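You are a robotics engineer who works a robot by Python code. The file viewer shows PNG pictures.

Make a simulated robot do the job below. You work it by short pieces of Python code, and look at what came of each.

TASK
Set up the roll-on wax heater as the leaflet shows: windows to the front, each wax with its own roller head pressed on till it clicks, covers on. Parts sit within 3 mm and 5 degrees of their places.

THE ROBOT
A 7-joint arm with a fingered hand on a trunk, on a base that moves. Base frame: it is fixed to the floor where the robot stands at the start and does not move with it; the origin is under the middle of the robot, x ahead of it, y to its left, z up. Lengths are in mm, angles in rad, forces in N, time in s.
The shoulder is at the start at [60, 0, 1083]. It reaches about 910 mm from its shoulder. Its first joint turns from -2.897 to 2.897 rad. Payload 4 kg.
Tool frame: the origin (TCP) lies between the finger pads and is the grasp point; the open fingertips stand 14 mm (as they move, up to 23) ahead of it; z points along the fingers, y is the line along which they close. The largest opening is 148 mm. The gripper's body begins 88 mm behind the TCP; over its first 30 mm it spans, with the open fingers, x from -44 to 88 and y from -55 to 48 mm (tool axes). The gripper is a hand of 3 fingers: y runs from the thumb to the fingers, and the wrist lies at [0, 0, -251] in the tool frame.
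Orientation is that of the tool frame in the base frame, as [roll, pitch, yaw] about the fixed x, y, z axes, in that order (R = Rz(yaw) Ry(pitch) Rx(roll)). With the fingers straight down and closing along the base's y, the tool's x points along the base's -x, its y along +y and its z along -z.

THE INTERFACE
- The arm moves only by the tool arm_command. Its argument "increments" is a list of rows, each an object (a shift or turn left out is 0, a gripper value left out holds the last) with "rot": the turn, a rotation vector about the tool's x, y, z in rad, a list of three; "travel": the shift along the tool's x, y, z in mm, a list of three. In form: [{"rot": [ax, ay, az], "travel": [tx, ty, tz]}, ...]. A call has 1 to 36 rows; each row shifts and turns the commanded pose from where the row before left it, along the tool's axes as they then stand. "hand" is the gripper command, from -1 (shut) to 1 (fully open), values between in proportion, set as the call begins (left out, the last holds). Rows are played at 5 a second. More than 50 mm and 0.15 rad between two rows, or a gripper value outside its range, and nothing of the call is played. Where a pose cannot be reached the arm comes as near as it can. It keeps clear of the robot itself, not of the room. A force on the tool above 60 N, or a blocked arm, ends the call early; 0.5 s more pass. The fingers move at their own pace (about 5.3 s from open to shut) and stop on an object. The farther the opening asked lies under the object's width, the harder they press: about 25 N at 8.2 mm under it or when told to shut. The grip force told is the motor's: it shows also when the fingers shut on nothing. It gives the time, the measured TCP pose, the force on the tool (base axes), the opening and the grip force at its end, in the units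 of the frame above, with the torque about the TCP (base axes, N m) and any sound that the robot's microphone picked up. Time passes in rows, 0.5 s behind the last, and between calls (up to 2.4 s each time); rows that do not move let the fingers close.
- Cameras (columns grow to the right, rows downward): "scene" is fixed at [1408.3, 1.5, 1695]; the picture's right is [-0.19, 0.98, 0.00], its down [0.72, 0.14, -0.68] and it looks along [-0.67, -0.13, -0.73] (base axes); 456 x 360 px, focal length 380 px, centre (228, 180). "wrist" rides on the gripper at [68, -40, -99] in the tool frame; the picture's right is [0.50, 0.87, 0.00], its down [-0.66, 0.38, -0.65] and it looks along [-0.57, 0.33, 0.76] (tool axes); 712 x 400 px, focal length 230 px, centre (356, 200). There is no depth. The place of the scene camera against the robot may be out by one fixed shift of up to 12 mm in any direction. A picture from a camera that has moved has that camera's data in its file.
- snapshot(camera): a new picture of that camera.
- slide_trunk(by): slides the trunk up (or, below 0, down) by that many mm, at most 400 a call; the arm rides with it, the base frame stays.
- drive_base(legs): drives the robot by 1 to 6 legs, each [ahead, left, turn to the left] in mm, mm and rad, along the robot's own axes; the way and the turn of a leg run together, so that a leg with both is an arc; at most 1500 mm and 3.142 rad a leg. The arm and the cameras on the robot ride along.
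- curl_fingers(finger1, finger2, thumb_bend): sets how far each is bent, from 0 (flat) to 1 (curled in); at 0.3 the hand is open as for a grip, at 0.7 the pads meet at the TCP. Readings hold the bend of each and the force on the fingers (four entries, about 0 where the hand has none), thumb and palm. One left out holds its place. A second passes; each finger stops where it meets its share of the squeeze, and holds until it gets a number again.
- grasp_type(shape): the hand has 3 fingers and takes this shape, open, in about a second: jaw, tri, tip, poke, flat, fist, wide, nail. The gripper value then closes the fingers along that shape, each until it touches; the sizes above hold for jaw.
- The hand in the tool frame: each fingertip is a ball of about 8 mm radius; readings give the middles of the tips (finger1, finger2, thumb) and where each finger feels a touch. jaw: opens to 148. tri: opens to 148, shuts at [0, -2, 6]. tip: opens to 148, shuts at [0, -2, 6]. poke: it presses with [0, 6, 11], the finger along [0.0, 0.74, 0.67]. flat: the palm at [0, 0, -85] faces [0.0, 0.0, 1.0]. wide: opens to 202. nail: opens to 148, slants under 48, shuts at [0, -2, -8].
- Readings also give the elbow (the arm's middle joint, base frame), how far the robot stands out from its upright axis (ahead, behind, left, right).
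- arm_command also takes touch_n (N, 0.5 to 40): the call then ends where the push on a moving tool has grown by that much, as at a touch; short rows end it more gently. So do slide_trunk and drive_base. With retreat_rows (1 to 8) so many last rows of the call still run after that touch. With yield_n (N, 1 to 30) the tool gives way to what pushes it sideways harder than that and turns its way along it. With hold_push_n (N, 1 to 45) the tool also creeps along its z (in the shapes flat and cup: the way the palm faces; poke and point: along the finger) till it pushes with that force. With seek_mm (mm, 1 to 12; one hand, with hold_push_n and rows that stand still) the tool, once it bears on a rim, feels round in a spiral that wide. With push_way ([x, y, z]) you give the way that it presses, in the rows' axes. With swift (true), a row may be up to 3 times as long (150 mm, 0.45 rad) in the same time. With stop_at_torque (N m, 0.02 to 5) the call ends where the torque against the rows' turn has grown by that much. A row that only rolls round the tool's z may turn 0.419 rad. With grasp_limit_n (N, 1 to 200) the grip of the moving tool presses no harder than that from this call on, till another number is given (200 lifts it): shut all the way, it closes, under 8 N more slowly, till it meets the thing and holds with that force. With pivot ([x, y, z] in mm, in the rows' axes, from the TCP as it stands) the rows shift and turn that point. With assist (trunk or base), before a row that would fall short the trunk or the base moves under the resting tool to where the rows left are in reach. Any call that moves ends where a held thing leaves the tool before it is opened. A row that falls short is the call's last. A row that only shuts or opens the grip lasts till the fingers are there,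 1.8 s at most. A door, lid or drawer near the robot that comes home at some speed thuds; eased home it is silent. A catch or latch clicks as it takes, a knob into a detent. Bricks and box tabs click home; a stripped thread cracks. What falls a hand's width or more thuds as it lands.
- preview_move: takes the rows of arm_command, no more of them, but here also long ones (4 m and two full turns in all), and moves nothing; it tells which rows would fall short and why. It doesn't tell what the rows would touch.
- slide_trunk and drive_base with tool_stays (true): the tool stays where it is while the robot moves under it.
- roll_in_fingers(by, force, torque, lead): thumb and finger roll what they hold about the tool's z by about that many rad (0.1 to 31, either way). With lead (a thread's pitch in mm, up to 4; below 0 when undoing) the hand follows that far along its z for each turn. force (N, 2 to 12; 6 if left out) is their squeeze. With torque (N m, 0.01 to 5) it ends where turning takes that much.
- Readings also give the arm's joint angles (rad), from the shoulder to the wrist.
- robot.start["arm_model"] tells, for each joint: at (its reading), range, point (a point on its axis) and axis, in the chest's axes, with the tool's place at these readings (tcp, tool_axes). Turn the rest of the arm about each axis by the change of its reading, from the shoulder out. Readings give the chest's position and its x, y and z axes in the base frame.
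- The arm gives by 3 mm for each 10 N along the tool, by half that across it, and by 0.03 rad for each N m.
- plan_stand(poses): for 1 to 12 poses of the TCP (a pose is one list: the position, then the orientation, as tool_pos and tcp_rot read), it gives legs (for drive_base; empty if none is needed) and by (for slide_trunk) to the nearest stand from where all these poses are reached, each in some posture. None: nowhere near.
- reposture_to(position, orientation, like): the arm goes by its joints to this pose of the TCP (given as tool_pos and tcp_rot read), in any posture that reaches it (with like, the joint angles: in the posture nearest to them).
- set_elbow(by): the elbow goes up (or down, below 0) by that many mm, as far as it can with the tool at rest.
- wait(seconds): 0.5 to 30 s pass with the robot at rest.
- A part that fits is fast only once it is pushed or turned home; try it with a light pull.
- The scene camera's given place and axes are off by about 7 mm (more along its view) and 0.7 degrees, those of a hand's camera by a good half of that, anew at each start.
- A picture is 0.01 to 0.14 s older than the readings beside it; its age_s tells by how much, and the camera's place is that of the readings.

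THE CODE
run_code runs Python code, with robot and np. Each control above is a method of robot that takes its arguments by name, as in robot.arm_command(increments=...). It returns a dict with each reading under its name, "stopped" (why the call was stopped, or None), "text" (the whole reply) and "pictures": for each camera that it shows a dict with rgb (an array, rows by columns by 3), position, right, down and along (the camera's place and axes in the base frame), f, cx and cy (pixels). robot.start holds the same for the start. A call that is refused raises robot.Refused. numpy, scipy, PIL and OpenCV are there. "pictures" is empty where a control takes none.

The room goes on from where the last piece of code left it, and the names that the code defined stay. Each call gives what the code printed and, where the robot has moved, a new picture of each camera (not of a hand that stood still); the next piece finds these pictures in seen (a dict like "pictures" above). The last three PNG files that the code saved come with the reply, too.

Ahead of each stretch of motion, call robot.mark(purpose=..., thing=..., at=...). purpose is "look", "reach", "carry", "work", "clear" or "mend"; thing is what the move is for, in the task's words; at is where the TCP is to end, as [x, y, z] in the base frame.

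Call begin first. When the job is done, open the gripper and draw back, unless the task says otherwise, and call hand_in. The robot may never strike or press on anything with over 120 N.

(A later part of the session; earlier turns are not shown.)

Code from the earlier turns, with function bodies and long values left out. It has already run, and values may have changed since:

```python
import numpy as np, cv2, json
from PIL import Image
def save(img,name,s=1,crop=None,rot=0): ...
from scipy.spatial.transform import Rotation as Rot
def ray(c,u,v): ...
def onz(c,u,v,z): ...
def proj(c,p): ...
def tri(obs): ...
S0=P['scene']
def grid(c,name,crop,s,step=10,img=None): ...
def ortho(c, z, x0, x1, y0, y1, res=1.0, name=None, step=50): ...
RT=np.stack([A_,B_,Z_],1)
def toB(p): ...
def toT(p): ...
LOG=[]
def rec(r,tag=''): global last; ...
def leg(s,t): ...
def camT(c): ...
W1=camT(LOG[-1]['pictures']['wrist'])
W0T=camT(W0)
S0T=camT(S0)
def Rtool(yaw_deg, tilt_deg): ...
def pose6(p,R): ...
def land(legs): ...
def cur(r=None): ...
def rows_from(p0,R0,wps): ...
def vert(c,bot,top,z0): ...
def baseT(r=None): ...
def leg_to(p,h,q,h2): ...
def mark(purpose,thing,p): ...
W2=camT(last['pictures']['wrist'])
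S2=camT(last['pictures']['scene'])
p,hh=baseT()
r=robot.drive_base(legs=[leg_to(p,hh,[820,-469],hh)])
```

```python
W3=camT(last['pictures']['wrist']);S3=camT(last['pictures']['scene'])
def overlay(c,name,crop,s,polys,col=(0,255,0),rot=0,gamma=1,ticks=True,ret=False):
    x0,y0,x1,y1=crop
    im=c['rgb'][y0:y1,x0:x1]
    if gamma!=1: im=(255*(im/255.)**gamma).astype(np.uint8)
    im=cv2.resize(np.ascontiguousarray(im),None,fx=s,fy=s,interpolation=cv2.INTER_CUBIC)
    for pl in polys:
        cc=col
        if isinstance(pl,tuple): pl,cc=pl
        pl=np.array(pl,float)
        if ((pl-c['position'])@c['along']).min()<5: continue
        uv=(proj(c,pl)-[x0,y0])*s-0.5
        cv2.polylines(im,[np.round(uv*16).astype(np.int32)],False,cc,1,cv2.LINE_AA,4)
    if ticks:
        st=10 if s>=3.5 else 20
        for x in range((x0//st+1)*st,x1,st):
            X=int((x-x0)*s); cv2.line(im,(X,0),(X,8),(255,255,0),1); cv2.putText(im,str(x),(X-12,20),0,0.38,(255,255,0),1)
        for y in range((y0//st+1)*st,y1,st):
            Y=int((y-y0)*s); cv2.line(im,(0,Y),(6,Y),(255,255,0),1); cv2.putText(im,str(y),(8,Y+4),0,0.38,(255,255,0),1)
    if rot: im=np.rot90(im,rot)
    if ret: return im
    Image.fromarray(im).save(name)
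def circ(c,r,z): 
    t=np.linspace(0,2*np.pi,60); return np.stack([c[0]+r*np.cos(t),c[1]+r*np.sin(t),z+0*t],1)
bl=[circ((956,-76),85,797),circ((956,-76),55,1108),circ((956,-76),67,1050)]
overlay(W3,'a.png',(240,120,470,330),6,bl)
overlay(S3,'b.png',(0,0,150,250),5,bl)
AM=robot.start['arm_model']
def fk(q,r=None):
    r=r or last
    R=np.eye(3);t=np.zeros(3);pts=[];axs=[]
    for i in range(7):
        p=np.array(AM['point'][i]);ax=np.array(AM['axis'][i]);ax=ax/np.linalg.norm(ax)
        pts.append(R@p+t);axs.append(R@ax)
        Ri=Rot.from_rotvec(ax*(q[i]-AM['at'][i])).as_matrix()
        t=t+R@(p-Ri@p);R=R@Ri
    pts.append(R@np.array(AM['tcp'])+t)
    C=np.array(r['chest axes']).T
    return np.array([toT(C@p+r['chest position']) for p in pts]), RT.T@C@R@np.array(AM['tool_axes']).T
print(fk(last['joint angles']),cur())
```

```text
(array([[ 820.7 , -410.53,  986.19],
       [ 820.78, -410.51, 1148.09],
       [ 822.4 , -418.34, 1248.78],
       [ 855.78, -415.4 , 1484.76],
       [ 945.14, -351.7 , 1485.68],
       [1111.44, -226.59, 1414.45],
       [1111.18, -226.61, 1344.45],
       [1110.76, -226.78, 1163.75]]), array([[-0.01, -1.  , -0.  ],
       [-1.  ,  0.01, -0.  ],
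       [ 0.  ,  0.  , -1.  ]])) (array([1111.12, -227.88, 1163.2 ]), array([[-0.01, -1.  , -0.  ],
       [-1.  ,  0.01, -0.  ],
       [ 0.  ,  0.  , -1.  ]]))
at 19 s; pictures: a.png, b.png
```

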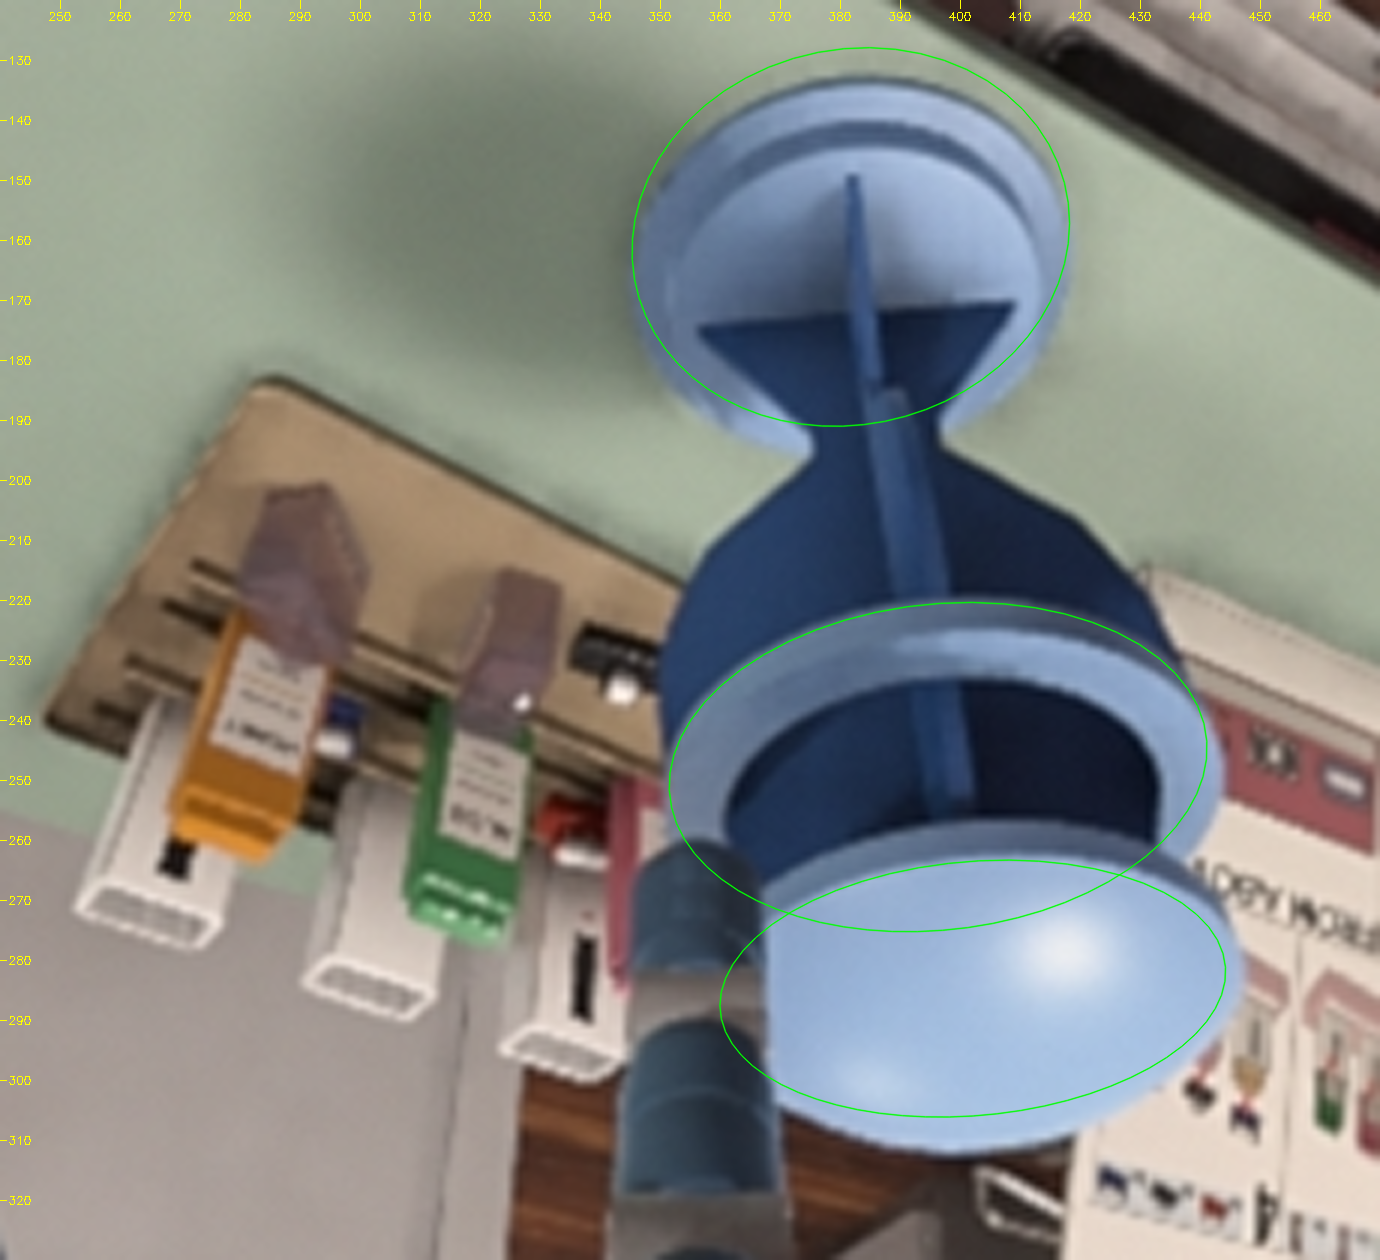

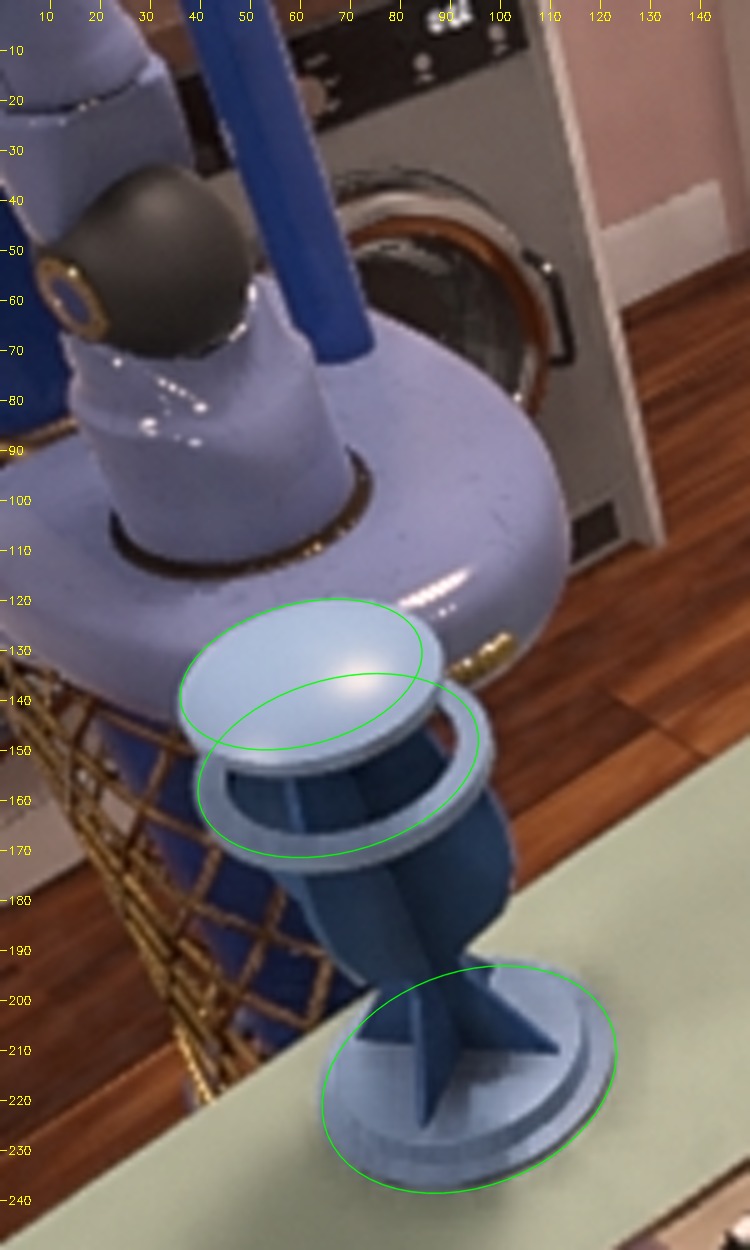

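```python
from scipy.spatial.transform import Slerp
from scipy.ndimage import gaussian_filter1d
def path(wps,v=42,w=0.13,blend=25,start=None,ramp=2.0):
    p0,R0=start or cur()
    Ps=np.array([p0]+[np.array(p,float) for p,R in wps]); Rs=[R0]+[R for p,R in wps]
    seg=[max(np.linalg.norm(Ps[i+1]-Ps[i])/v,np.linalg.norm(Rot.from_matrix(Rs[i].T@Rs[i+1]).as_rotvec())/w,1e-4) for i in range(len(wps))]
    s=np.r_[0,np.cumsum(seg)]; N=1500; u=np.linspace(0,s[-1],N)
    X=np.stack([np.interp(u,s,Ps[:,k]) for k in range(3)],1)
    Q=Slerp(s,Rot.from_matrix(np.array(Rs)))(np.clip(u,0,s[-1])).as_quat()
    for i in range(1,N):
        if Q[i]@Q[i-1]<0: Q[i]*=-1
    D=np.c_[X,Q]
    if len(wps)>1 and blend>0:
        sg=min(blend/v/s[-1]*N,N/5)
        E=np.r_[2*D[0]-D[:0:-1],D,2*D[-1]-D[-2::-1]]
        D=gaussian_filter1d(E,sg,axis=0)[N-1:2*N-1]
    n=int(np.ceil(s[-1]+ramp)); 
    vel=np.array([min(1,(i+0.6)/ramp,(n-i-0.4)/ramp) for i in range(n)]); cs=np.cumsum(vel)/vel.sum()
    out=[]
    for c in cs:
        d=np.array([np.interp(c*(N-1),np.arange(N),D[:,k]) for k in range(7)])
        out.append((d[:3],Rot.from_quat(d[3:]).as_matrix()))
    return (p0,R0),out
def ang(R):
    return Rot.from_matrix(R@Rtool(0,0).T).as_euler('ZYX',degrees=True)[[0,2,1]]   # yaw, tilt, side roll
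def show(r=None):
    r=r or last; p,R=cur(r)
    print('#%d'%(len(LOG)-1),'stop:',r['stopped'],'p',p,'ang',ang(R),'F',toT(r['contact_force']),'M',toT(r['ft_torque']),'elbow',toT(r['elbow']).round(),'chest z',r['chest position'][2])
    print('   bend',r['bend'],'tips',r['fingertips'],'ff',r['finger forces'],'grip',r['grip_force'],'q',r['joint angles'])
    ex={k:r[k] for k in r if k not in robot.start and k!='tag'}
    if ex: print('   ',ex)
def go(wps,tag='',v=42,w=0.13,blend=25,ramp=2.0,still=0,**kw):
    st,out=path(wps,v,w,blend,ramp=ramp)
    rows=rows_from(*st,out)+[dict(travel=[0,0,0])]*still
    assert len(rows)<=36,len(rows)
    pv=robot.preview_move(increments=rows)['text']
    if not pv.startswith('every row'): print(pv); raise RuntimeError('out of reach')
    r=robot.arm_command(increments=rows,**kw); rec(r,tag); show(r); return r
mark('reach','far heater sleeve',[1098,275,905])
r=go([([1110,70,1105],Rtool(30,12))],'in1',hand=0.3)
```

```text
#5 stop: None p [1109.28   73.26 1104.8 ] ang [30.07 11.95  0.06] F [-0.3 -0.5  0. ] M [-0.02 -0.02 -0.01] elbow [ 869. -161. 1374.] chest z 1147.6
   bend [0.44, 0.44, 0.44] tips [[48.1, 28.8, 5.5], [-48.4, 28.0, 6.6], [0.2, -56.4, 5.6]] ff [0.1, 0.0, 0.1, 0.0, 0.0, 0.1] grip 0.0 q [0.08, 0.785, -0.988, 1.258, 0.853, 1.417, -1.576]
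    {"joints allow a turn about the tool's z of": [4.712, -1.571]}
at 22 s; pictures: scene, wrist
```

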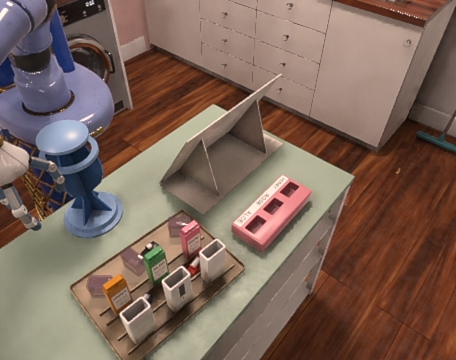

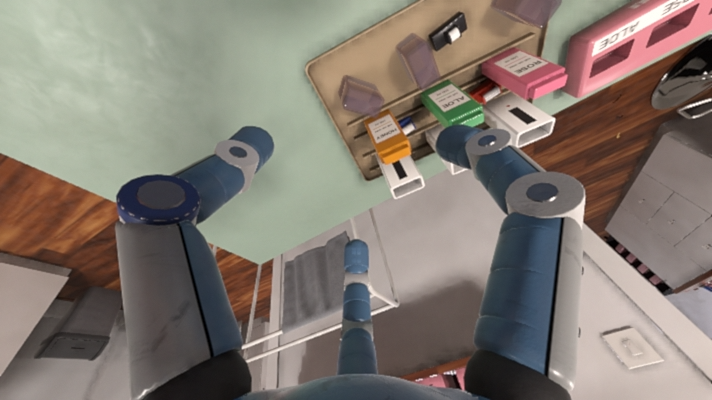

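```python
def bend(rad): return float(0.3+(82-rad)/185)
r=robot.curl_fingers(finger1=bend(54),finger2=bend(54),thumb_bend=bend(18)); rec(r,'curl'); show()
r=go([([1097,250,985],Rtool(-7,24))],'in2')
```

```text
#6 stop: None p [1109.32   73.17 1104.7 ] ang [30.07 11.95  0.06] F [ 0.15 -0.49 -0.6 ] M [-0.01  0.    0.03] elbow [ 869. -161. 1374.] chest z 1147.6
   bend [0.44, 0.45, 0.64] tips [[48.1, 28.8, 5.5], [-48.4, 28.0, 6.6], [0.6, -19.2, 6.6]] ff [0.0, 0.0, 0.0, 0.0, 0.0, 0.1] grip 0.1 q [0.08, 0.785, -0.988, 1.258, 0.853, 1.417, -1.576]
    {'mean force': [-0.06, -0.04, 0.07]}
#7 stop: None p [1097.11  248.79  987.2 ] ang [-7.01 23.81 -0.34] F [ 0.38  0.77 -0.1 ] M [ 0.03  0.01 -0.01] elbow [ 874.  -95. 1263.] chest z 1147.7
   bend [0.44, 0.45, 0.64] tips [[48.1, 28.8, 5.5], [-48.4, 28.0, 6.6], [0.6, -19.2, 5.0]] ff [0.0, 0.1, 0.1, 0.0, 0.0, 0.0] grip 0.0 q [0.07, 1.162, -0.925, 0.942, 1.141, 1.04, -0.785]
    {"joints allow a turn about the tool's z of": [3.84, -2.269]}
at 25 s; pictures: scene, wrist
```

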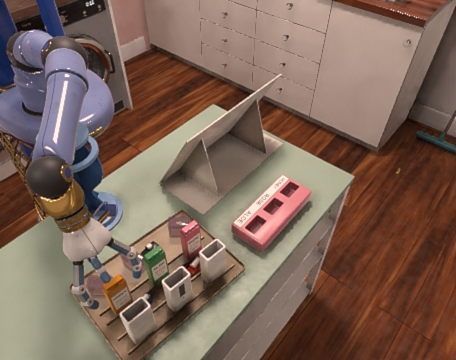

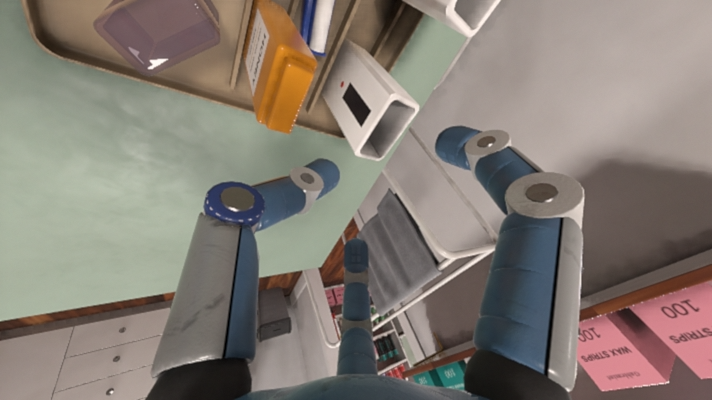

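```python
def Wc(i): return camT(LOG[i]['pictures']['wrist'])
def Sc(i): return camT(LOG[i]['pictures']['scene'])
overlay(Wc(7),'a.png',(220,0,510,180),5,[])
overlay(Wc(5),'b.png',(300,0,712,210),3.6,[])
overlay(Sc(7),'c.png',(0,0,240,360),3.5,[])
for i in range(len(LOG)):
    c=Wc(i);p,R=cur(LOG[i]); print(i,R.T@(c['position']-p),np.round(R.T@c['along'],4),np.round(R.T@c['right'],4),c['f'])
```

```text
0 [ 68.18 -39.58 -99.26] [-0.57  0.33  0.76] [0.5  0.87 0.  ] 229.8
1 [  68.56  -40.22 -100.78] [-0.57  0.33  0.76] [0.5  0.87 0.  ] 229.8
2 [ 68.64 -38.21 -97.94] [-0.57  0.33  0.76] [ 0.5   0.86 -0.  ] 229.8
3 [ 68.03 -39.56 -98.62] [-0.57  0.33  0.76] [ 0.5   0.86 -0.  ] 229.8
4 [ 66.83 -39.62 -99.74] [-0.57  0.33  0.76] [0.5  0.86 0.  ] 229.8
5 [  69.05  -41.63 -100.74] [-0.57  0.33  0.76] [ 0.5   0.87 -0.  ] 229.8
6 [  69.05  -41.53 -100.71] [-0.57  0.33  0.76] [ 0.5   0.87 -0.  ] 229.8
7 [ 67.37 -39.55 -98.34] [-0.57  0.33  0.76] [ 0.5   0.87 -0.  ] 229.8
at 25 s; pictures: a.png, b.png, c.png
```

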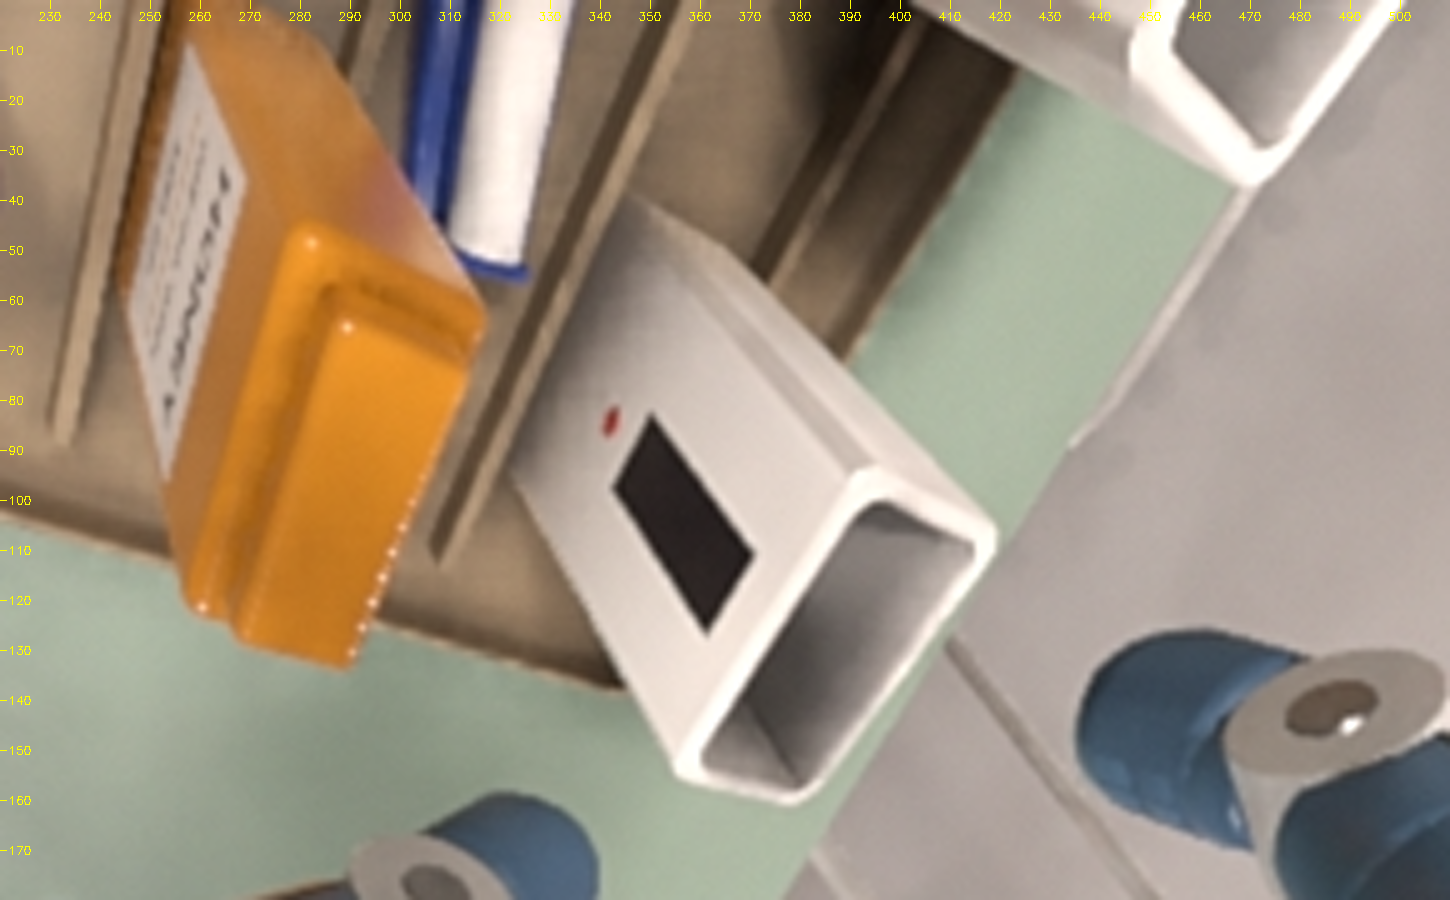

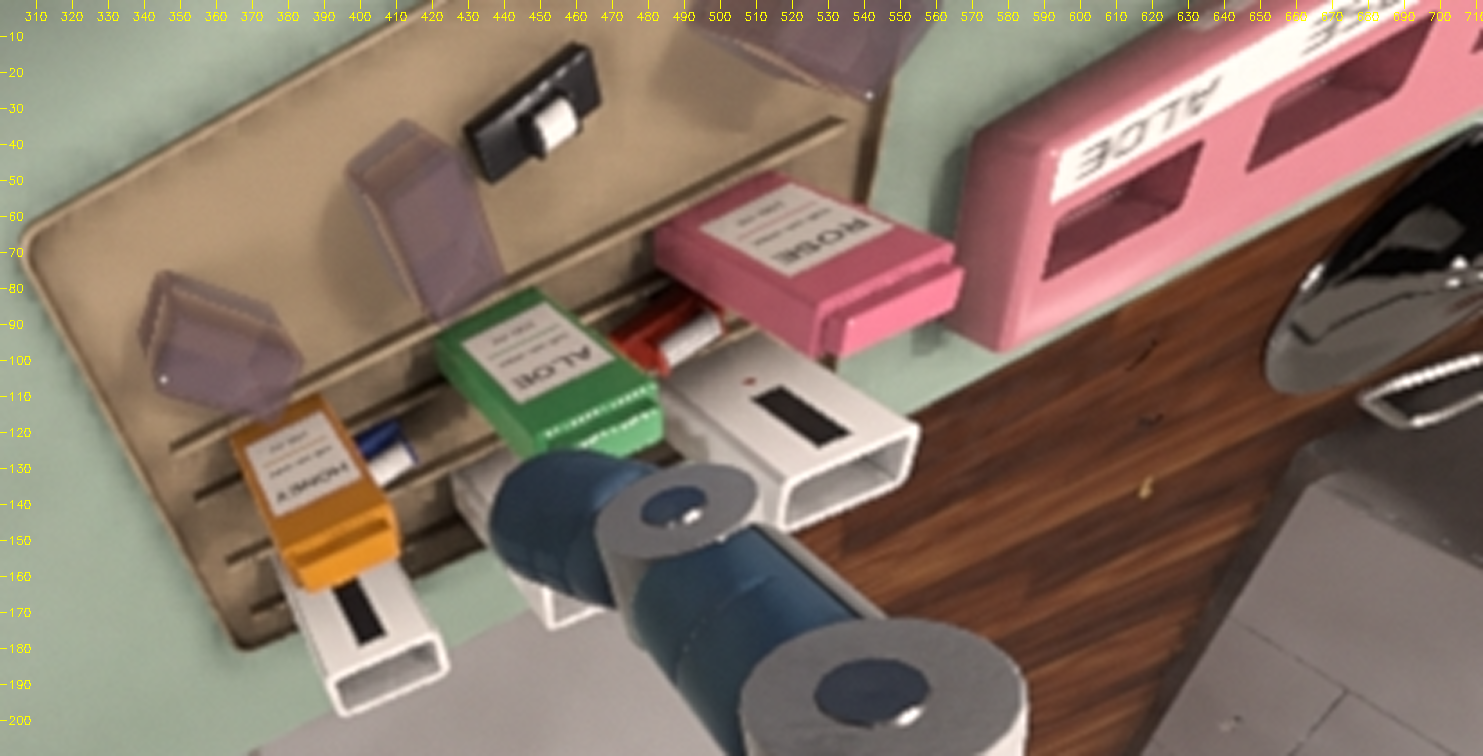

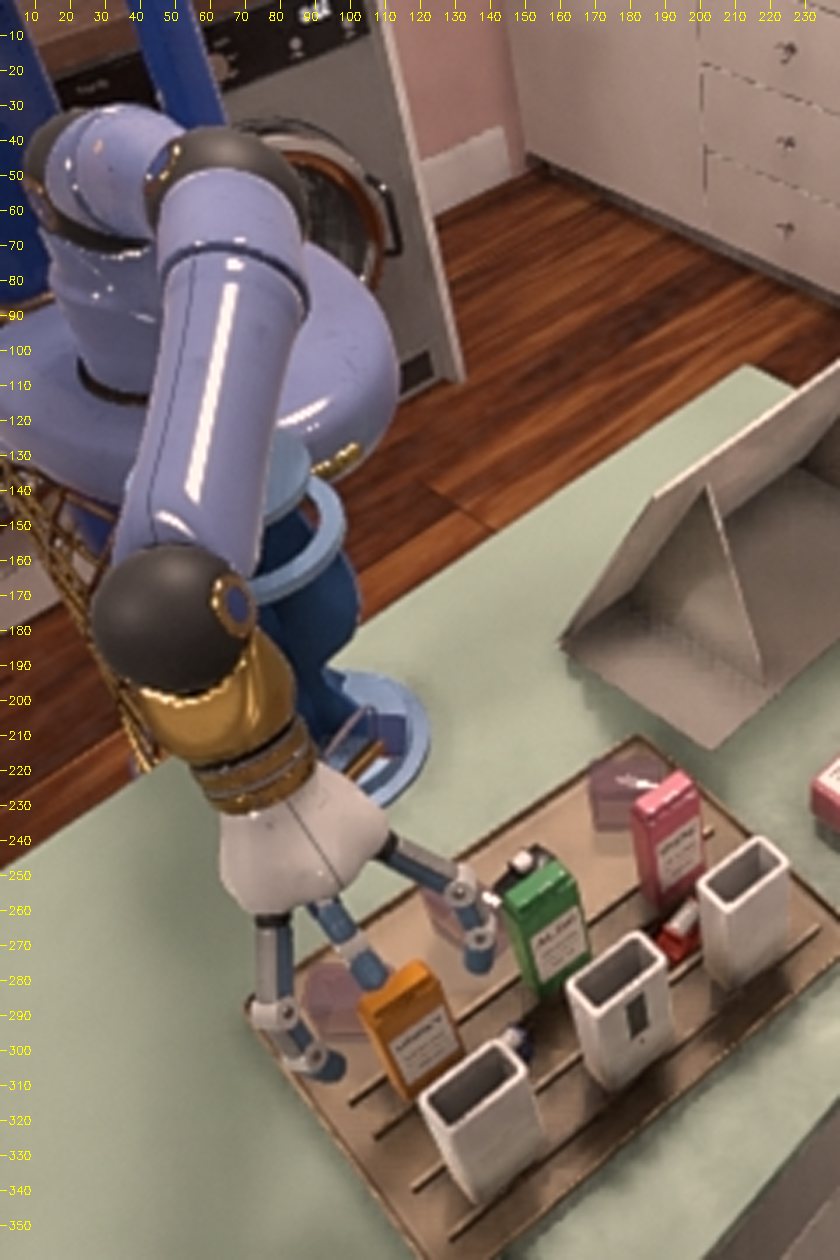

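```python
from scipy.ndimage import map_coordinates, gaussian_filter
from scipy.optimize import least_squares
CP=np.array([68.2,-39.5,-99.1])
Ms=[]
for i in (0,1,2,3,4,5,7):
    c=Wc(i);p,R=cur(LOG[i]); Ms.append(R.T@np.stack([c['right'],c['down'],c['along']],1))
CR=Rot.from_matrix(np.array(Ms)).mean().as_matrix()
print(np.round(CR,4).tolist())
def tool(i):
    r=LOG[i]; p,R=cur(r); c=Wc(i)
    Rc=Rot.from_matrix(np.stack([c['right'],c['down'],c['along']],1)).as_matrix()@CR.T
    pk,Rk=fk(r['joint angles'],r)
    Rm=Rot.from_matrix(np.array([R,Rc])).mean().as_matrix()
    pc=c['position']-Rm@CP
    return (p+pc)/2,Rm,(p,pc,pk[-1],R,Rc,Rk)
for i in range(len(LOG)):
    pm,Rm,(p,pc,pk,R,Rc,Rk)=tool(i); print(i,p,pc-p,pk-p,ang(R),ang(Rc)-ang(R),ang(Rk)-ang(R))
for nm,o in dict(dot3=[(Wc(7),342.2,84.3)],w1=[(Wc(7),361.3,127),(Wc(5),400.3,179.3),(W3,266,266)],w2=[(Wc(7),371,111),(Wc(5),407.3,176.5),(W3,271,267.3)],
    rimc=[(Wc(7),386.5,130.5),(Wc(5),408,186.5),(W3,265,271.7),(S3,135.3,310.3)]).items():
    if len(o)>1: print(nm,tri(o))
for uv in [(354,155),(392.5,91.5),(421,106),(380,162)]: print(onz(Wc(7),*uv,908))
```

```text
[[0.5008, -0.6548, -0.566], [0.8655, 0.3789, 0.3275], [0.0, -0.6539, 0.7565]]
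0 [ 353.54 -136.53 1098.5 ] [ 0.16 -0.06  0.19] [ 1.04 -1.01  0.26] [28.52  0.03  0.06] [-0.02 -0.04 -0.09] [-0.04  0.01 -0.1 ]
1 [  88.83  326.56 1098.6 ] [-0.69 -0.46  1.67] [-1.86  0.1   1.07] [-30.96  -0.03   0.  ] [-0.03 -0.01 -0.  ] [-0.02  0.06 -0.04]
2 [  87.66  325.36 1164.1 ] [ 0.34  1.42 -1.12] [-0.03  1.97 -0.81] [-30.84  -0.09   0.  ] [ 0.08  0.07 -0.03] [-0.02  0.15  0.08]
3 [ 791.15 -339.69 1163.8 ] [-0.04  0.13 -0.47] [-1.04  1.51 -1.34] [89.72  0.03  0.  ] [0.07 0.07 0.02] [0.14 0.06 0.02]
4 [1111.12 -227.88 1163.2 ] [0.2  1.34 0.59] [-0.36  1.1   0.55] [89.6   0.15  0.06] [ 0.06 -0.12  0.01] [ 0.1  -0.   -0.03]
5 [1109.28   73.26 1104.8 ] [ 0.43 -2.55  1.11] [-0.1  -2.18  1.4 ] [30.07 11.95  0.06] [-0.03  0.02  0.1 ] [-0.05  0.11  0.04]
6 [1109.32   73.17 1104.7 ] [ 0.41 -2.46  1.13] [-0.23 -2.15  1.52] [30.07 11.95  0.06] [-0.05  0.02  0.07] [-0.05  0.11  0.03]
7 [1097.11  248.79  987.2 ] [ 0.89  0.1  -0.72] [-0.59 -0.94 -0.17] [-7.01 23.81 -0.34] [-0.1   0.02  0.04] [-0.03  0.04  0.02]
w1 (array([1096.37,  279.4 ,  918.09]), [array([-1.6, -1. ]), array([1.2, 0.6]), array([-0.5, -0.3])])
w2 (array([1083.26,  282.8 ,  916.  ]), [array([-1.4, -0.7]), array([1.4, 0.1]), array([-0.7, -0.3])])
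rimc (array([1092.97,  302.44,  920.45]), [array([-0.5, -1.6]), array([0.1, 1. ]), array([-0.8, -0.6]), array([ 0.7, -1. ])])
[1131.65  294.57  908.  ]
[1067.93  300.03  908.  ]
[1071.87  334.96  908.  ]
[1136.36  328.17  908.  ]
at 25 s; pictures: none, as the robot has not moved
```

```python
PAR={};PRI={}
def par(n,v,s=None):
    PAR[n]=np.atleast_1d(np.array(v,float)).copy(); PRI[n]=(PAR[n].copy(),np.broadcast_to(np.array(50. if s is None else s,float),PAR[n].shape).copy())
par('he',np.zeros(6),[2.5,2.5,3,.005,.005,.005]); par('sc',np.zeros(6),[9,9,9,.01,.01,.01]); par('ff',[0,0],[0.005,0.005])
TOOLS={}
def toolpose(i,corr=True):
    if i not in TOOLS:
        pm,Rm,(p,pc,pk,R,Rc,Rk)=tool(i); TOOLS[i]=(0.8*pm+0.2*pk,Rm); par('v%d'%i,np.zeros(6),[.4,.4,.4,.0007,.0007,.0007])
    p,R=TOOLS[i]
    if not corr: return p,R
    d=PAR['v%d'%i]; return p+d[:3],cv2.Rodrigues(d[3:].copy())[0]@R
SR=Rot.from_matrix(np.stack([S0T['right'],S0T['down'],S0T['along']],1)).as_matrix()
def cam(v):
    k,i=v[0],int(v[1:])
    if k=='s':
        d=PAR['sc']; o=S0T['position']+d[:3]; M=SR@cv2.Rodrigues(d[3:].copy())[0]; c=LOG[i]['pictures']['scene']; f=c['f']*(1+PAR['ff'][0])
    else:
        p,R=toolpose(i); d=PAR['he']; o=p+R@(CP+CR@d[:3]); M=R@CR@cv2.Rodrigues(d[3:].copy())[0]; c=LOG[i]['pictures']['wrist']; f=c['f']*(1+PAR['ff'][1])
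    return dict(position=o,right=M[:,0],down=M[:,1],along=M[:,2],f=f,cx=c['cx'],cy=c['cy'],rgb=c['rgb'])
def Rzd(d): c,s=np.cos(np.radians(d)),np.sin(np.radians(d)); return np.array([[c,-s,0],[s,c,0],[0,0,1.]])
def frame(o,v=None):
    q=PAR[o]
    if o.startswith('H'):   # held: pose in the tool frame
        p,R=toolpose(int(v[1:])); return p+R@RG[o]@q[:3],R@RG[o]@cv2.Rodrigues(np.radians(q[3:]))[0]
    if len(q)==6: return q[:3],Rzd(q[3])@cv2.Rodrigues(np.radians([q[4],q[5],0]))[0]
    if len(q)==4: return q[:3],Rzd(q[3])
    return np.array([q[0],q[1],PAR['z'+o[:2]][0]]),Rzd(q[2])
RG={}
def rectz(L,W,z,x=0,y=0): return np.array([[x-L/2,y-W/2,z],[x+L/2,y-W/2,z],[x+L/2,y+W/2,z],[x-L/2,y+W/2,z]])
def recty(L,y,z0,z1): return np.array([[-L/2,y,z0],[L/2,y,z0],[L/2,y,z1],[-L/2,y,z1]])
par('Sd',[60,32,53,25],5); par('Sw',[13,-55,-15],8); par('zsl',920); par('zca',915)
par('Pd',[50,30,85],8); par('Cd',[50,23],3); par('Cl',[40,-95,-40],15); par('Cn',[44,17,10],5); par('St',[240,-48,-25],10)
FE=dict(out=lambda:rectz(*PAR['Sd'][:2],0),inn=lambda:rectz(*PAR['Sd'][2:],0),
  win=lambda:recty(PAR['Sw'][0],-PAR['Sd'][1]/2,*PAR['Sw'][1:]),
  p0=lambda:rectz(*PAR['Pd'][:2],0,-PAR['Pd'][2]),p1=lambda:rectz(*PAR['Pd'][:2],0),p2=lambda:rectz(*PAR['Pd'][:2],0,PAR['Pd'][2]),
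  strip=lambda:rectz(PAR['St'][0],PAR['St'][2]-PAR['St'][1],0,0,(PAR['St'][2]+PAR['St'][1])/2),
  labf=lambda:recty(PAR['Cl'][0],-PAR['Cd'][1]/2,*PAR['Cl'][1:]),labb=lambda:recty(PAR['Cl'][0],PAR['Cd'][1]/2,*PAR['Cl'][1:]),
  neck=lambda:rectz(*PAR['Cn'][:2],0),sho=lambda:rectz(*PAR['Cd'],-PAR['Cn'][2]))
def feat(o,f,v=None):
    p,R=frame(o,v); return FE[f]()@R.T+p
par('sl3',[1094,302,-7]);par('sl2',[985,315,173]);par('sl1',[876,329,-7]);par('heat',[621,331,840,0])
par('caH',[1083,210,-7]);par('caA',[972,224,-7]);par('caR',[862,238,-7])
PT=[]; ED={}
def pts(v,o,f,uvs):
    for k,uv in enumerate(uvs):
        if uv is not None: PT.append((v,o,f,k,np.array(uv,float)))
def resid():
    out=[];cs={}
    for v,o,f,k,uv in PT:
        if v not in cs: cs[v]=cam(v)
        out.append((proj(cs[v],feat(o,f,v)[k])-uv)/0.6)
    for (v,o,f,k),(E,wt) in ED.items():
        if ACT is not None and o not in ACT: continue
        if v not in cs: cs[v]=cam(v)
        F=feat(o,f,v); a,b=proj(cs[v],F[[k,(k+1)%len(F)]]); t=(b-a)/np.linalg.norm(b-a)
        out.append((E-a)@np.array([-t[1],t[0]])*wt)
    return np.concatenate(out)
ACT=None
def solve(names,quiet=False,act=None):
    global ACT
    ACT=act; resid()
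    names=list(names)
    if 'views' in names:
        names.remove('views'); names+=sorted({'v'+k[0][1:] for k in [e for e in ED if act is None or e[1] in act]+PT if k[0][0]=='w'})
    sz=[len(PAR[n]) for n in names]; ix=np.r_[0,np.cumsum(sz)]
    x0=np.concatenate([PAR[n] for n in names]); m=np.concatenate([PRI[n][0] for n in names]); sg=np.concatenate([PRI[n][1] for n in names])
    def f(x):
        for j,n in enumerate(names): PAR[n]=x[ix[j]:ix[j+1]].copy()
        e=resid(); e=np.sign(e)*np.sqrt(8*(np.sqrt(1+e*e/4)-1))
        return np.r_[e,(x-m)/sg]
    s=least_squares(f,x0,x_scale=np.minimum(sg,1),diff_step=None,method='lm'); f(s.x)
    sd=np.sqrt(np.diag(np.linalg.inv(s.jac.T@s.jac)))
    if not quiet:
        print('rms',np.sqrt((resid()**2).mean()).round(2))
        for j,n in enumerate(names):
            k=np.where(sg[ix[j]:ix[j+1]]<0.05,1000,1); print(' ',n,PAR[n]*k,'+-',sd[ix[j]:ix[j+1]]*k)
    ACT=None
pts('w7','sl3','out',[(392.5,91.5),(354,155),(380,162),(421,106)])
pts('w7','sl3','inn',[(394,99),(359.3,153),(381,158.3),(416,109)])
pts('w7','sl3','win',[(350.2,82.3),(342.3,97.3),(361.3,127),(371,111)])
pts('w5','sl3','out',[(421,174),(391.5,188.5),(395.3,199.7),(425.5,186)])
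pts('w5','sl3','win',[None,None,(400.3,179.3),(407.3,176.5)])
pts('w5','sl1','win',[(517,107),(508.3,111),(526.7,124.5),(536.5,120.5)])
pts('w5','sl1','out',[(556.5,116),(517,135),None,(552.5,132.5)])
pts('w4','sl1','win',[(339.3,276),(336,275.3),(335.3,289.5),(339,290.7)])
pts('w4','sl3','out',[(278,272.5),(256.5,266),(252,271.5),(273.5,278.3)])
pts('w4','sl2','out',[(290,284.5),(308,290.5),(313.3,285.5),(295,279)])
pts('s4','sl3','out',[(142,296),(119,313.5),(128,324.3),(151.7,306)])
pts('s4','sl2','out',[(170.3,290.3),(191,274),(182,265),(161,281)])
pts('s4','sl1','out',[(217,238),(198.5,252),(207.5,261),(226.3,246)])
pts('w5','heat','p2',[(635,38),(593.5,61.5),(589,78.5),(629.5,56.5)])
pts('w5','heat','p1',[(699,4),(653.5,28.5),(646,48.5),(688.5,26)])
pts('s4','heat','p2',[(257.7,215),(245,227.5),(253.7,234),(266.5,221.3)])
pts('s4','heat','p1',[(274.7,197.5),(263,209),(271.7,215),(283.7,203)])
pts('s4','heat','p0',[(290.7,181.3),(280,192),(288.7,197.5),(299.3,186.7)])
pts('w7','caH','labf',[(257.5,8.5),(245.7,62),(253,97),(269.3,36)])
pts('w5','caH','labf',[(388.3,114),(367.5,124.5),(378.7,145.3),(402,133.5)])
pts('w5','caA','labf',[(449.7,84),(428,94.5),(446.7,112.5),(471.5,100)])
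pts('w5','caR','labf',[(518.5,51),(494,62.5),(519,76.7),(547.3,63)])
pts('s4','caH','labb',[(131.5,299.5),(117,311),(111,298),(126.7,286.3)])
pts('s4','caA','labb',[(168.3,271.3),(155,281.5),(151.3,269),(165,258.7)])
pts('s4','caR','labb',[(201,245.3),(189.3,254.5),(187.3,242.3),(199.7,232.7)])
ALL=['he','sc','ff','Sd','Sw','zsl','zca','Pd','Cd','Cl','sl1','sl2','sl3','heat','caH','caA','caR','views']
solve(ALL)
```

```text
rms 0.84
  he [-2.23  0.39 -0.78  3.81  1.27  6.91] +- [1.65 1.92 2.35 2.53 3.04 2.89]
  sc [ 0.14 -2.57 -2.71  3.74 -0.9  -5.03] +- [4.6  5.89 5.62 5.12 5.72 4.78]
  ff [ 1.24 -3.15] +- [4.58 3.19]
  Sd [58.42 32.06 50.79 24.69] +- [0.51 0.5  0.64 0.7 ]
  Sw [ 14.71 -58.97 -10.71] +- [0.43 0.74 0.49]
  zsl [922.41] +- [2.78]
  zca [932.36] +- [10.76]
  Pd [58.47 30.87 83.22] +- [0.66 0.59 0.74]
  Cd [50.   23.87] +- [3.   1.48]
  Cl [ 39.26 -97.42 -36.02] +- [ 0.42 10.38 10.38]
  sl1 [877.11 325.38  -4.6 ] +- [2.33 2.33 0.83]
  sl2 [984.99 312.86 173.4 ] +- [1.92 2.08 1.1 ]
  sl3 [1093.33  300.26   -6.02] +- [1.6  1.64 0.42]
  heat [624.19 330.54 850.58  -0.08] +- [3.75 3.22 3.2  0.37]
  caH [1083.94  217.25   -6.77] +- [1.49 1.54 0.56]
  caA [975.77 230.07  -7.74] +- [1.88 1.89 1.22]
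  caR [868.18 242.04  -6.8 ] +- [2.28 2.22 1.12]
  v4 [-0.    0.04  0.01  0.04 -0.08  0.01] +- [0.39 0.4  0.39 0.69 0.69 0.69]
  v5 [-0.02 -0.04  0.13  0.18  0.15 -0.07] +- [0.37 0.38 0.38 0.68 0.69 0.69]
  v7 [ 0.02 -0.   -0.15 -0.07  0.15  0.05] +- [0.39 0.39 0.39 0.69 0.69 0.7 ]
at 25 s; pictures: none, as the robot has not moved
```

```python
def edge(c,A,B,rng=2.0,trim=0.18,minl=2.5,thr=6,tr=None):
    a,b=proj(c,np.array([A,B])); L=np.linalg.norm(b-a)
    if L<minl: return None
    t=(b-a)/L; n=np.array([-t[1],t[0]])
    t0,t1=tr or (trim,1-trim)
    ss=np.linspace(t0*L,t1*L,int(np.clip(L*(t1-t0)/1.2,3,24)))
    off=np.arange(-rng-0.5,rng+0.51,0.1)
    G=a+ss[:,None,None]*t+off[None,:,None]*n
    Hh,Ww=c['rgb'].shape[:2]
    img=c['rgb'].astype(np.float32)
    I=cv2.remap(img,(G[...,0]-0.5).astype(np.float32),(G[...,1]-0.5).astype(np.float32),cv2.INTER_CUBIC)
    g=np.linalg.norm(gaussian_filter1d(I,3,axis=1,order=1),axis=2)*10
    E=[]
    for i in range(len(ss)):
        if G[i].min()<1 or G[i,:,0].max()>Ww-1 or G[i,:,1].max()>Hh-1: continue
        gi=g[i]; pk=[j for j in range(5,len(off)-5) if gi[j]>=gi[j-1] and gi[j]>gi[j+1] and gi[j]>thr]
        if not pk: continue
        j=max(pk,key=lambda j:gi[j]*np.exp(-0.5*(off[j]/(0.7*rng))**2))
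        E.append(G[i,j])
    return np.array(E) if len(E)>=3 else None
def meas(v,o,f,ks=(0,1,2,3),sig=0.15,**kw):
    c=cam(v);F=feat(o,f,v)
    PT[:]=[p for p in PT if p[:3]!=(v,o,f)]
    for k in ks:
        E=edge(c,F[k],F[(k+1)%len(F)],**kw)
        if E is None: ED.pop((v,o,f,k),None); continue
        ED[(v,o,f,k)]=(E,1/sig/np.sqrt(max(len(E),8))*1.2)
def loop(F): return np.r_[F,F[:1]]
def view(v,name,crop,s,items,extra=(),**kw):
    c=cam(v); im=overlay(c,name,crop,s,[loop(feat(o,f,v)) for o,fs in items for f in fs.split()]+list(extra),ret=True,**kw)
    for (vv,o,f,k),(E,w) in ED.items():
        if vv==v:
            for e in E: cv2.circle(im,tuple(int(x) for x in np.round(((e-crop[:2])*s-.5)*16)),16,(255,0,0),-1,cv2.LINE_AA,4)
    Image.fromarray(im).save(name)
# leaflet and table as far landmarks
par('leaf',[537,137,1066,0]); par('Ld',[420,-150,-257],20); par('tab',[970,140,797,0]); par('Td',[1320,615],40)
FE['leaf']=lambda:np.array([[-.5,0,0],[.5,0,0],[.5,1,1],[-.5,1,1]])*PAR['Ld']; FE['tab']=lambda:rectz(*PAR['Td'],0)
pts('w0','leaf','leaf',[(483.5,310.5),(255.5,361.3),(243,217),(404.7,129)])
pts('w3','leaf','leaf',[(419,354.8),(263.7,325.5),(309,198.3),(432,247.5)])
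pts('s0','leaf','leaf',[(282,73.7),(186.5,141.7),(159,183),None])
pts('w0','tab','tab',[(372.3,28.5),None,None,(475.3,254)]);pts('s0','tab','tab',[(213.3,103.7),None,None,(354.7,176.7)])
pts('w3','tab','tab',[(473.3,218.3)]);pts('w1','tab','tab',[None,None,(381,362),(413.3,183.3)])
ALL+=['leaf','Ld','tab','Td']
solve(ALL,quiet=True)
for v,o,f,ks in [('w7','sl3','out',None),('w7','sl3','inn',None),('w7','sl3','win',None),('w5','sl3','out',None),('w5','sl3','inn',None),('w5','sl1','win',None),('w5','sl1','out',None),('w5','sl1','inn',None),
   ('w4','sl1','win',None),('s4','sl1','inn',None),('s4','sl2','inn',None),('s4','sl3','inn',None),('s4','sl1','out',None),('s4','sl2','out',None),('s4','sl3','out',None),('s4','sl2','win',None),
   ('w5','heat','p2',None),('w5','heat','p1',None),('s4','heat','p0',None),('s4','heat','p1',None),('s4','heat','p2',None),
   ('w7','caH','labf',None),('w5','caH','labf',None),('w5','caA','labf',None),('w5','caR','labf',None),('w3','caR','labf',None),('w4','caA','labf',(1,2,3)),('w4','caH','labf',(1,2,3)),
   ('s4','caH','labb',None),('s4','caA','labb',None),('s4','caR','labb',None)]:
    meas(v,o,f,ks or (0,1,2,3),rng=1.5)
solve(ALL)
IT=[('sl1','out inn win'),('sl2','out inn'),('sl3','out inn win'),('heat','p0 p1 p2'),('caH','labf neck sho'),('caA','labf'),('caR','labf neck')]
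view('w7','a.png',(220,0,510,180),5,IT);view('w5','b.png',(300,0,712,210),3.6,IT);view('s4','c.png',(90,170,320,350),6,IT)
```

```text
rms 0.7
  he [-0.26 -1.8  -2.75  0.68  1.69  7.01] +- [0.98 1.6  1.65 1.34 1.42 1.11]
  sc [ 5.51  0.19  0.95  7.16  5.86 -4.2 ] +- [2.24 3.17 3.35 1.99 2.37 1.97]
  ff [ 2.34 -0.94] +- [3.55 2.07]
  Sd [59.07 33.35 51.43 25.33] +- [0.19 0.16 0.18 0.16]
  Sw [ 14.93 -58.98 -10.59] +- [0.15 0.29 0.18]
  zsl [921.53] +- [2.25]
  zca [930.86] +- [10.6]
  Pd [59.61 33.39 84.78] +- [0.26 0.23 0.27]
  Cd [50.  23.7] +- [3.   0.56]
  Cl [ 40.67 -97.43 -36.15] +- [ 0.15 10.38 10.38]
  sl1 [873.9 328.1  -6.7] +- [0.97 0.81 0.44]
  sl2 [982.57 315.48 173.01] +- [0.85 0.77 0.6 ]
  sl3 [1091.46  302.52   -6.43] +- [0.75 0.75 0.25]
  heat [616.52 333.88 847.45   0.11] +- [1.4  0.96 2.29 0.14]
  caH [1081.62  218.34   -6.54] +- [0.72 0.67 0.22]
  caA [972.56 231.21  -6.55] +- [0.81 0.71 0.46]
  caR [863.5  244.2   -6.93] +- [0.91 0.76 0.36]
  leaf [ 536.44  135.66 1067.85   -0.32] +- [1.04 1.16 2.27 0.17]
  Ld [ 418.21 -150.69 -259.83] +- [1.02 1.27 1.29]
  tab [958.97 137.22 800.3   -0.13] +- [6.8  1.32 2.6  0.13]
  Td [1307.33  616.63] +- [13.56  1.54]
  v0 [-0.12  0.06  0.07  0.12 -0.3   0.12] +- [0.38 0.38 0.37 0.67 0.67 0.67]
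  v1 [ 0.01 -0.04  0.   -0.04 -0.04 -0.04] +- [0.4  0.4  0.4  0.7  0.69 0.69]
  v3 [ 0.18 -0.   -0.14 -0.23 -0.23 -0.36] +- [0.37 0.38 0.36 0.61 0.66 0.63]
  v4 [-0.06  0.01 -0.06 -0.01 -0.1   0.07] +- [0.35 0.38 0.36 0.62 0.66 0.62]
  v5 [-0.04 -0.    0.25  0.66  0.56  0.16] +- [0.33 0.34 0.33 0.65 0.64 0.64]
  v7 [ 0.01 -0.02 -0.12 -0.37  0.05  0.01] +- [0.36 0.36 0.36 0.66 0.68 0.68]
at 25 s; pictures: a.png, b.png, c.png
```

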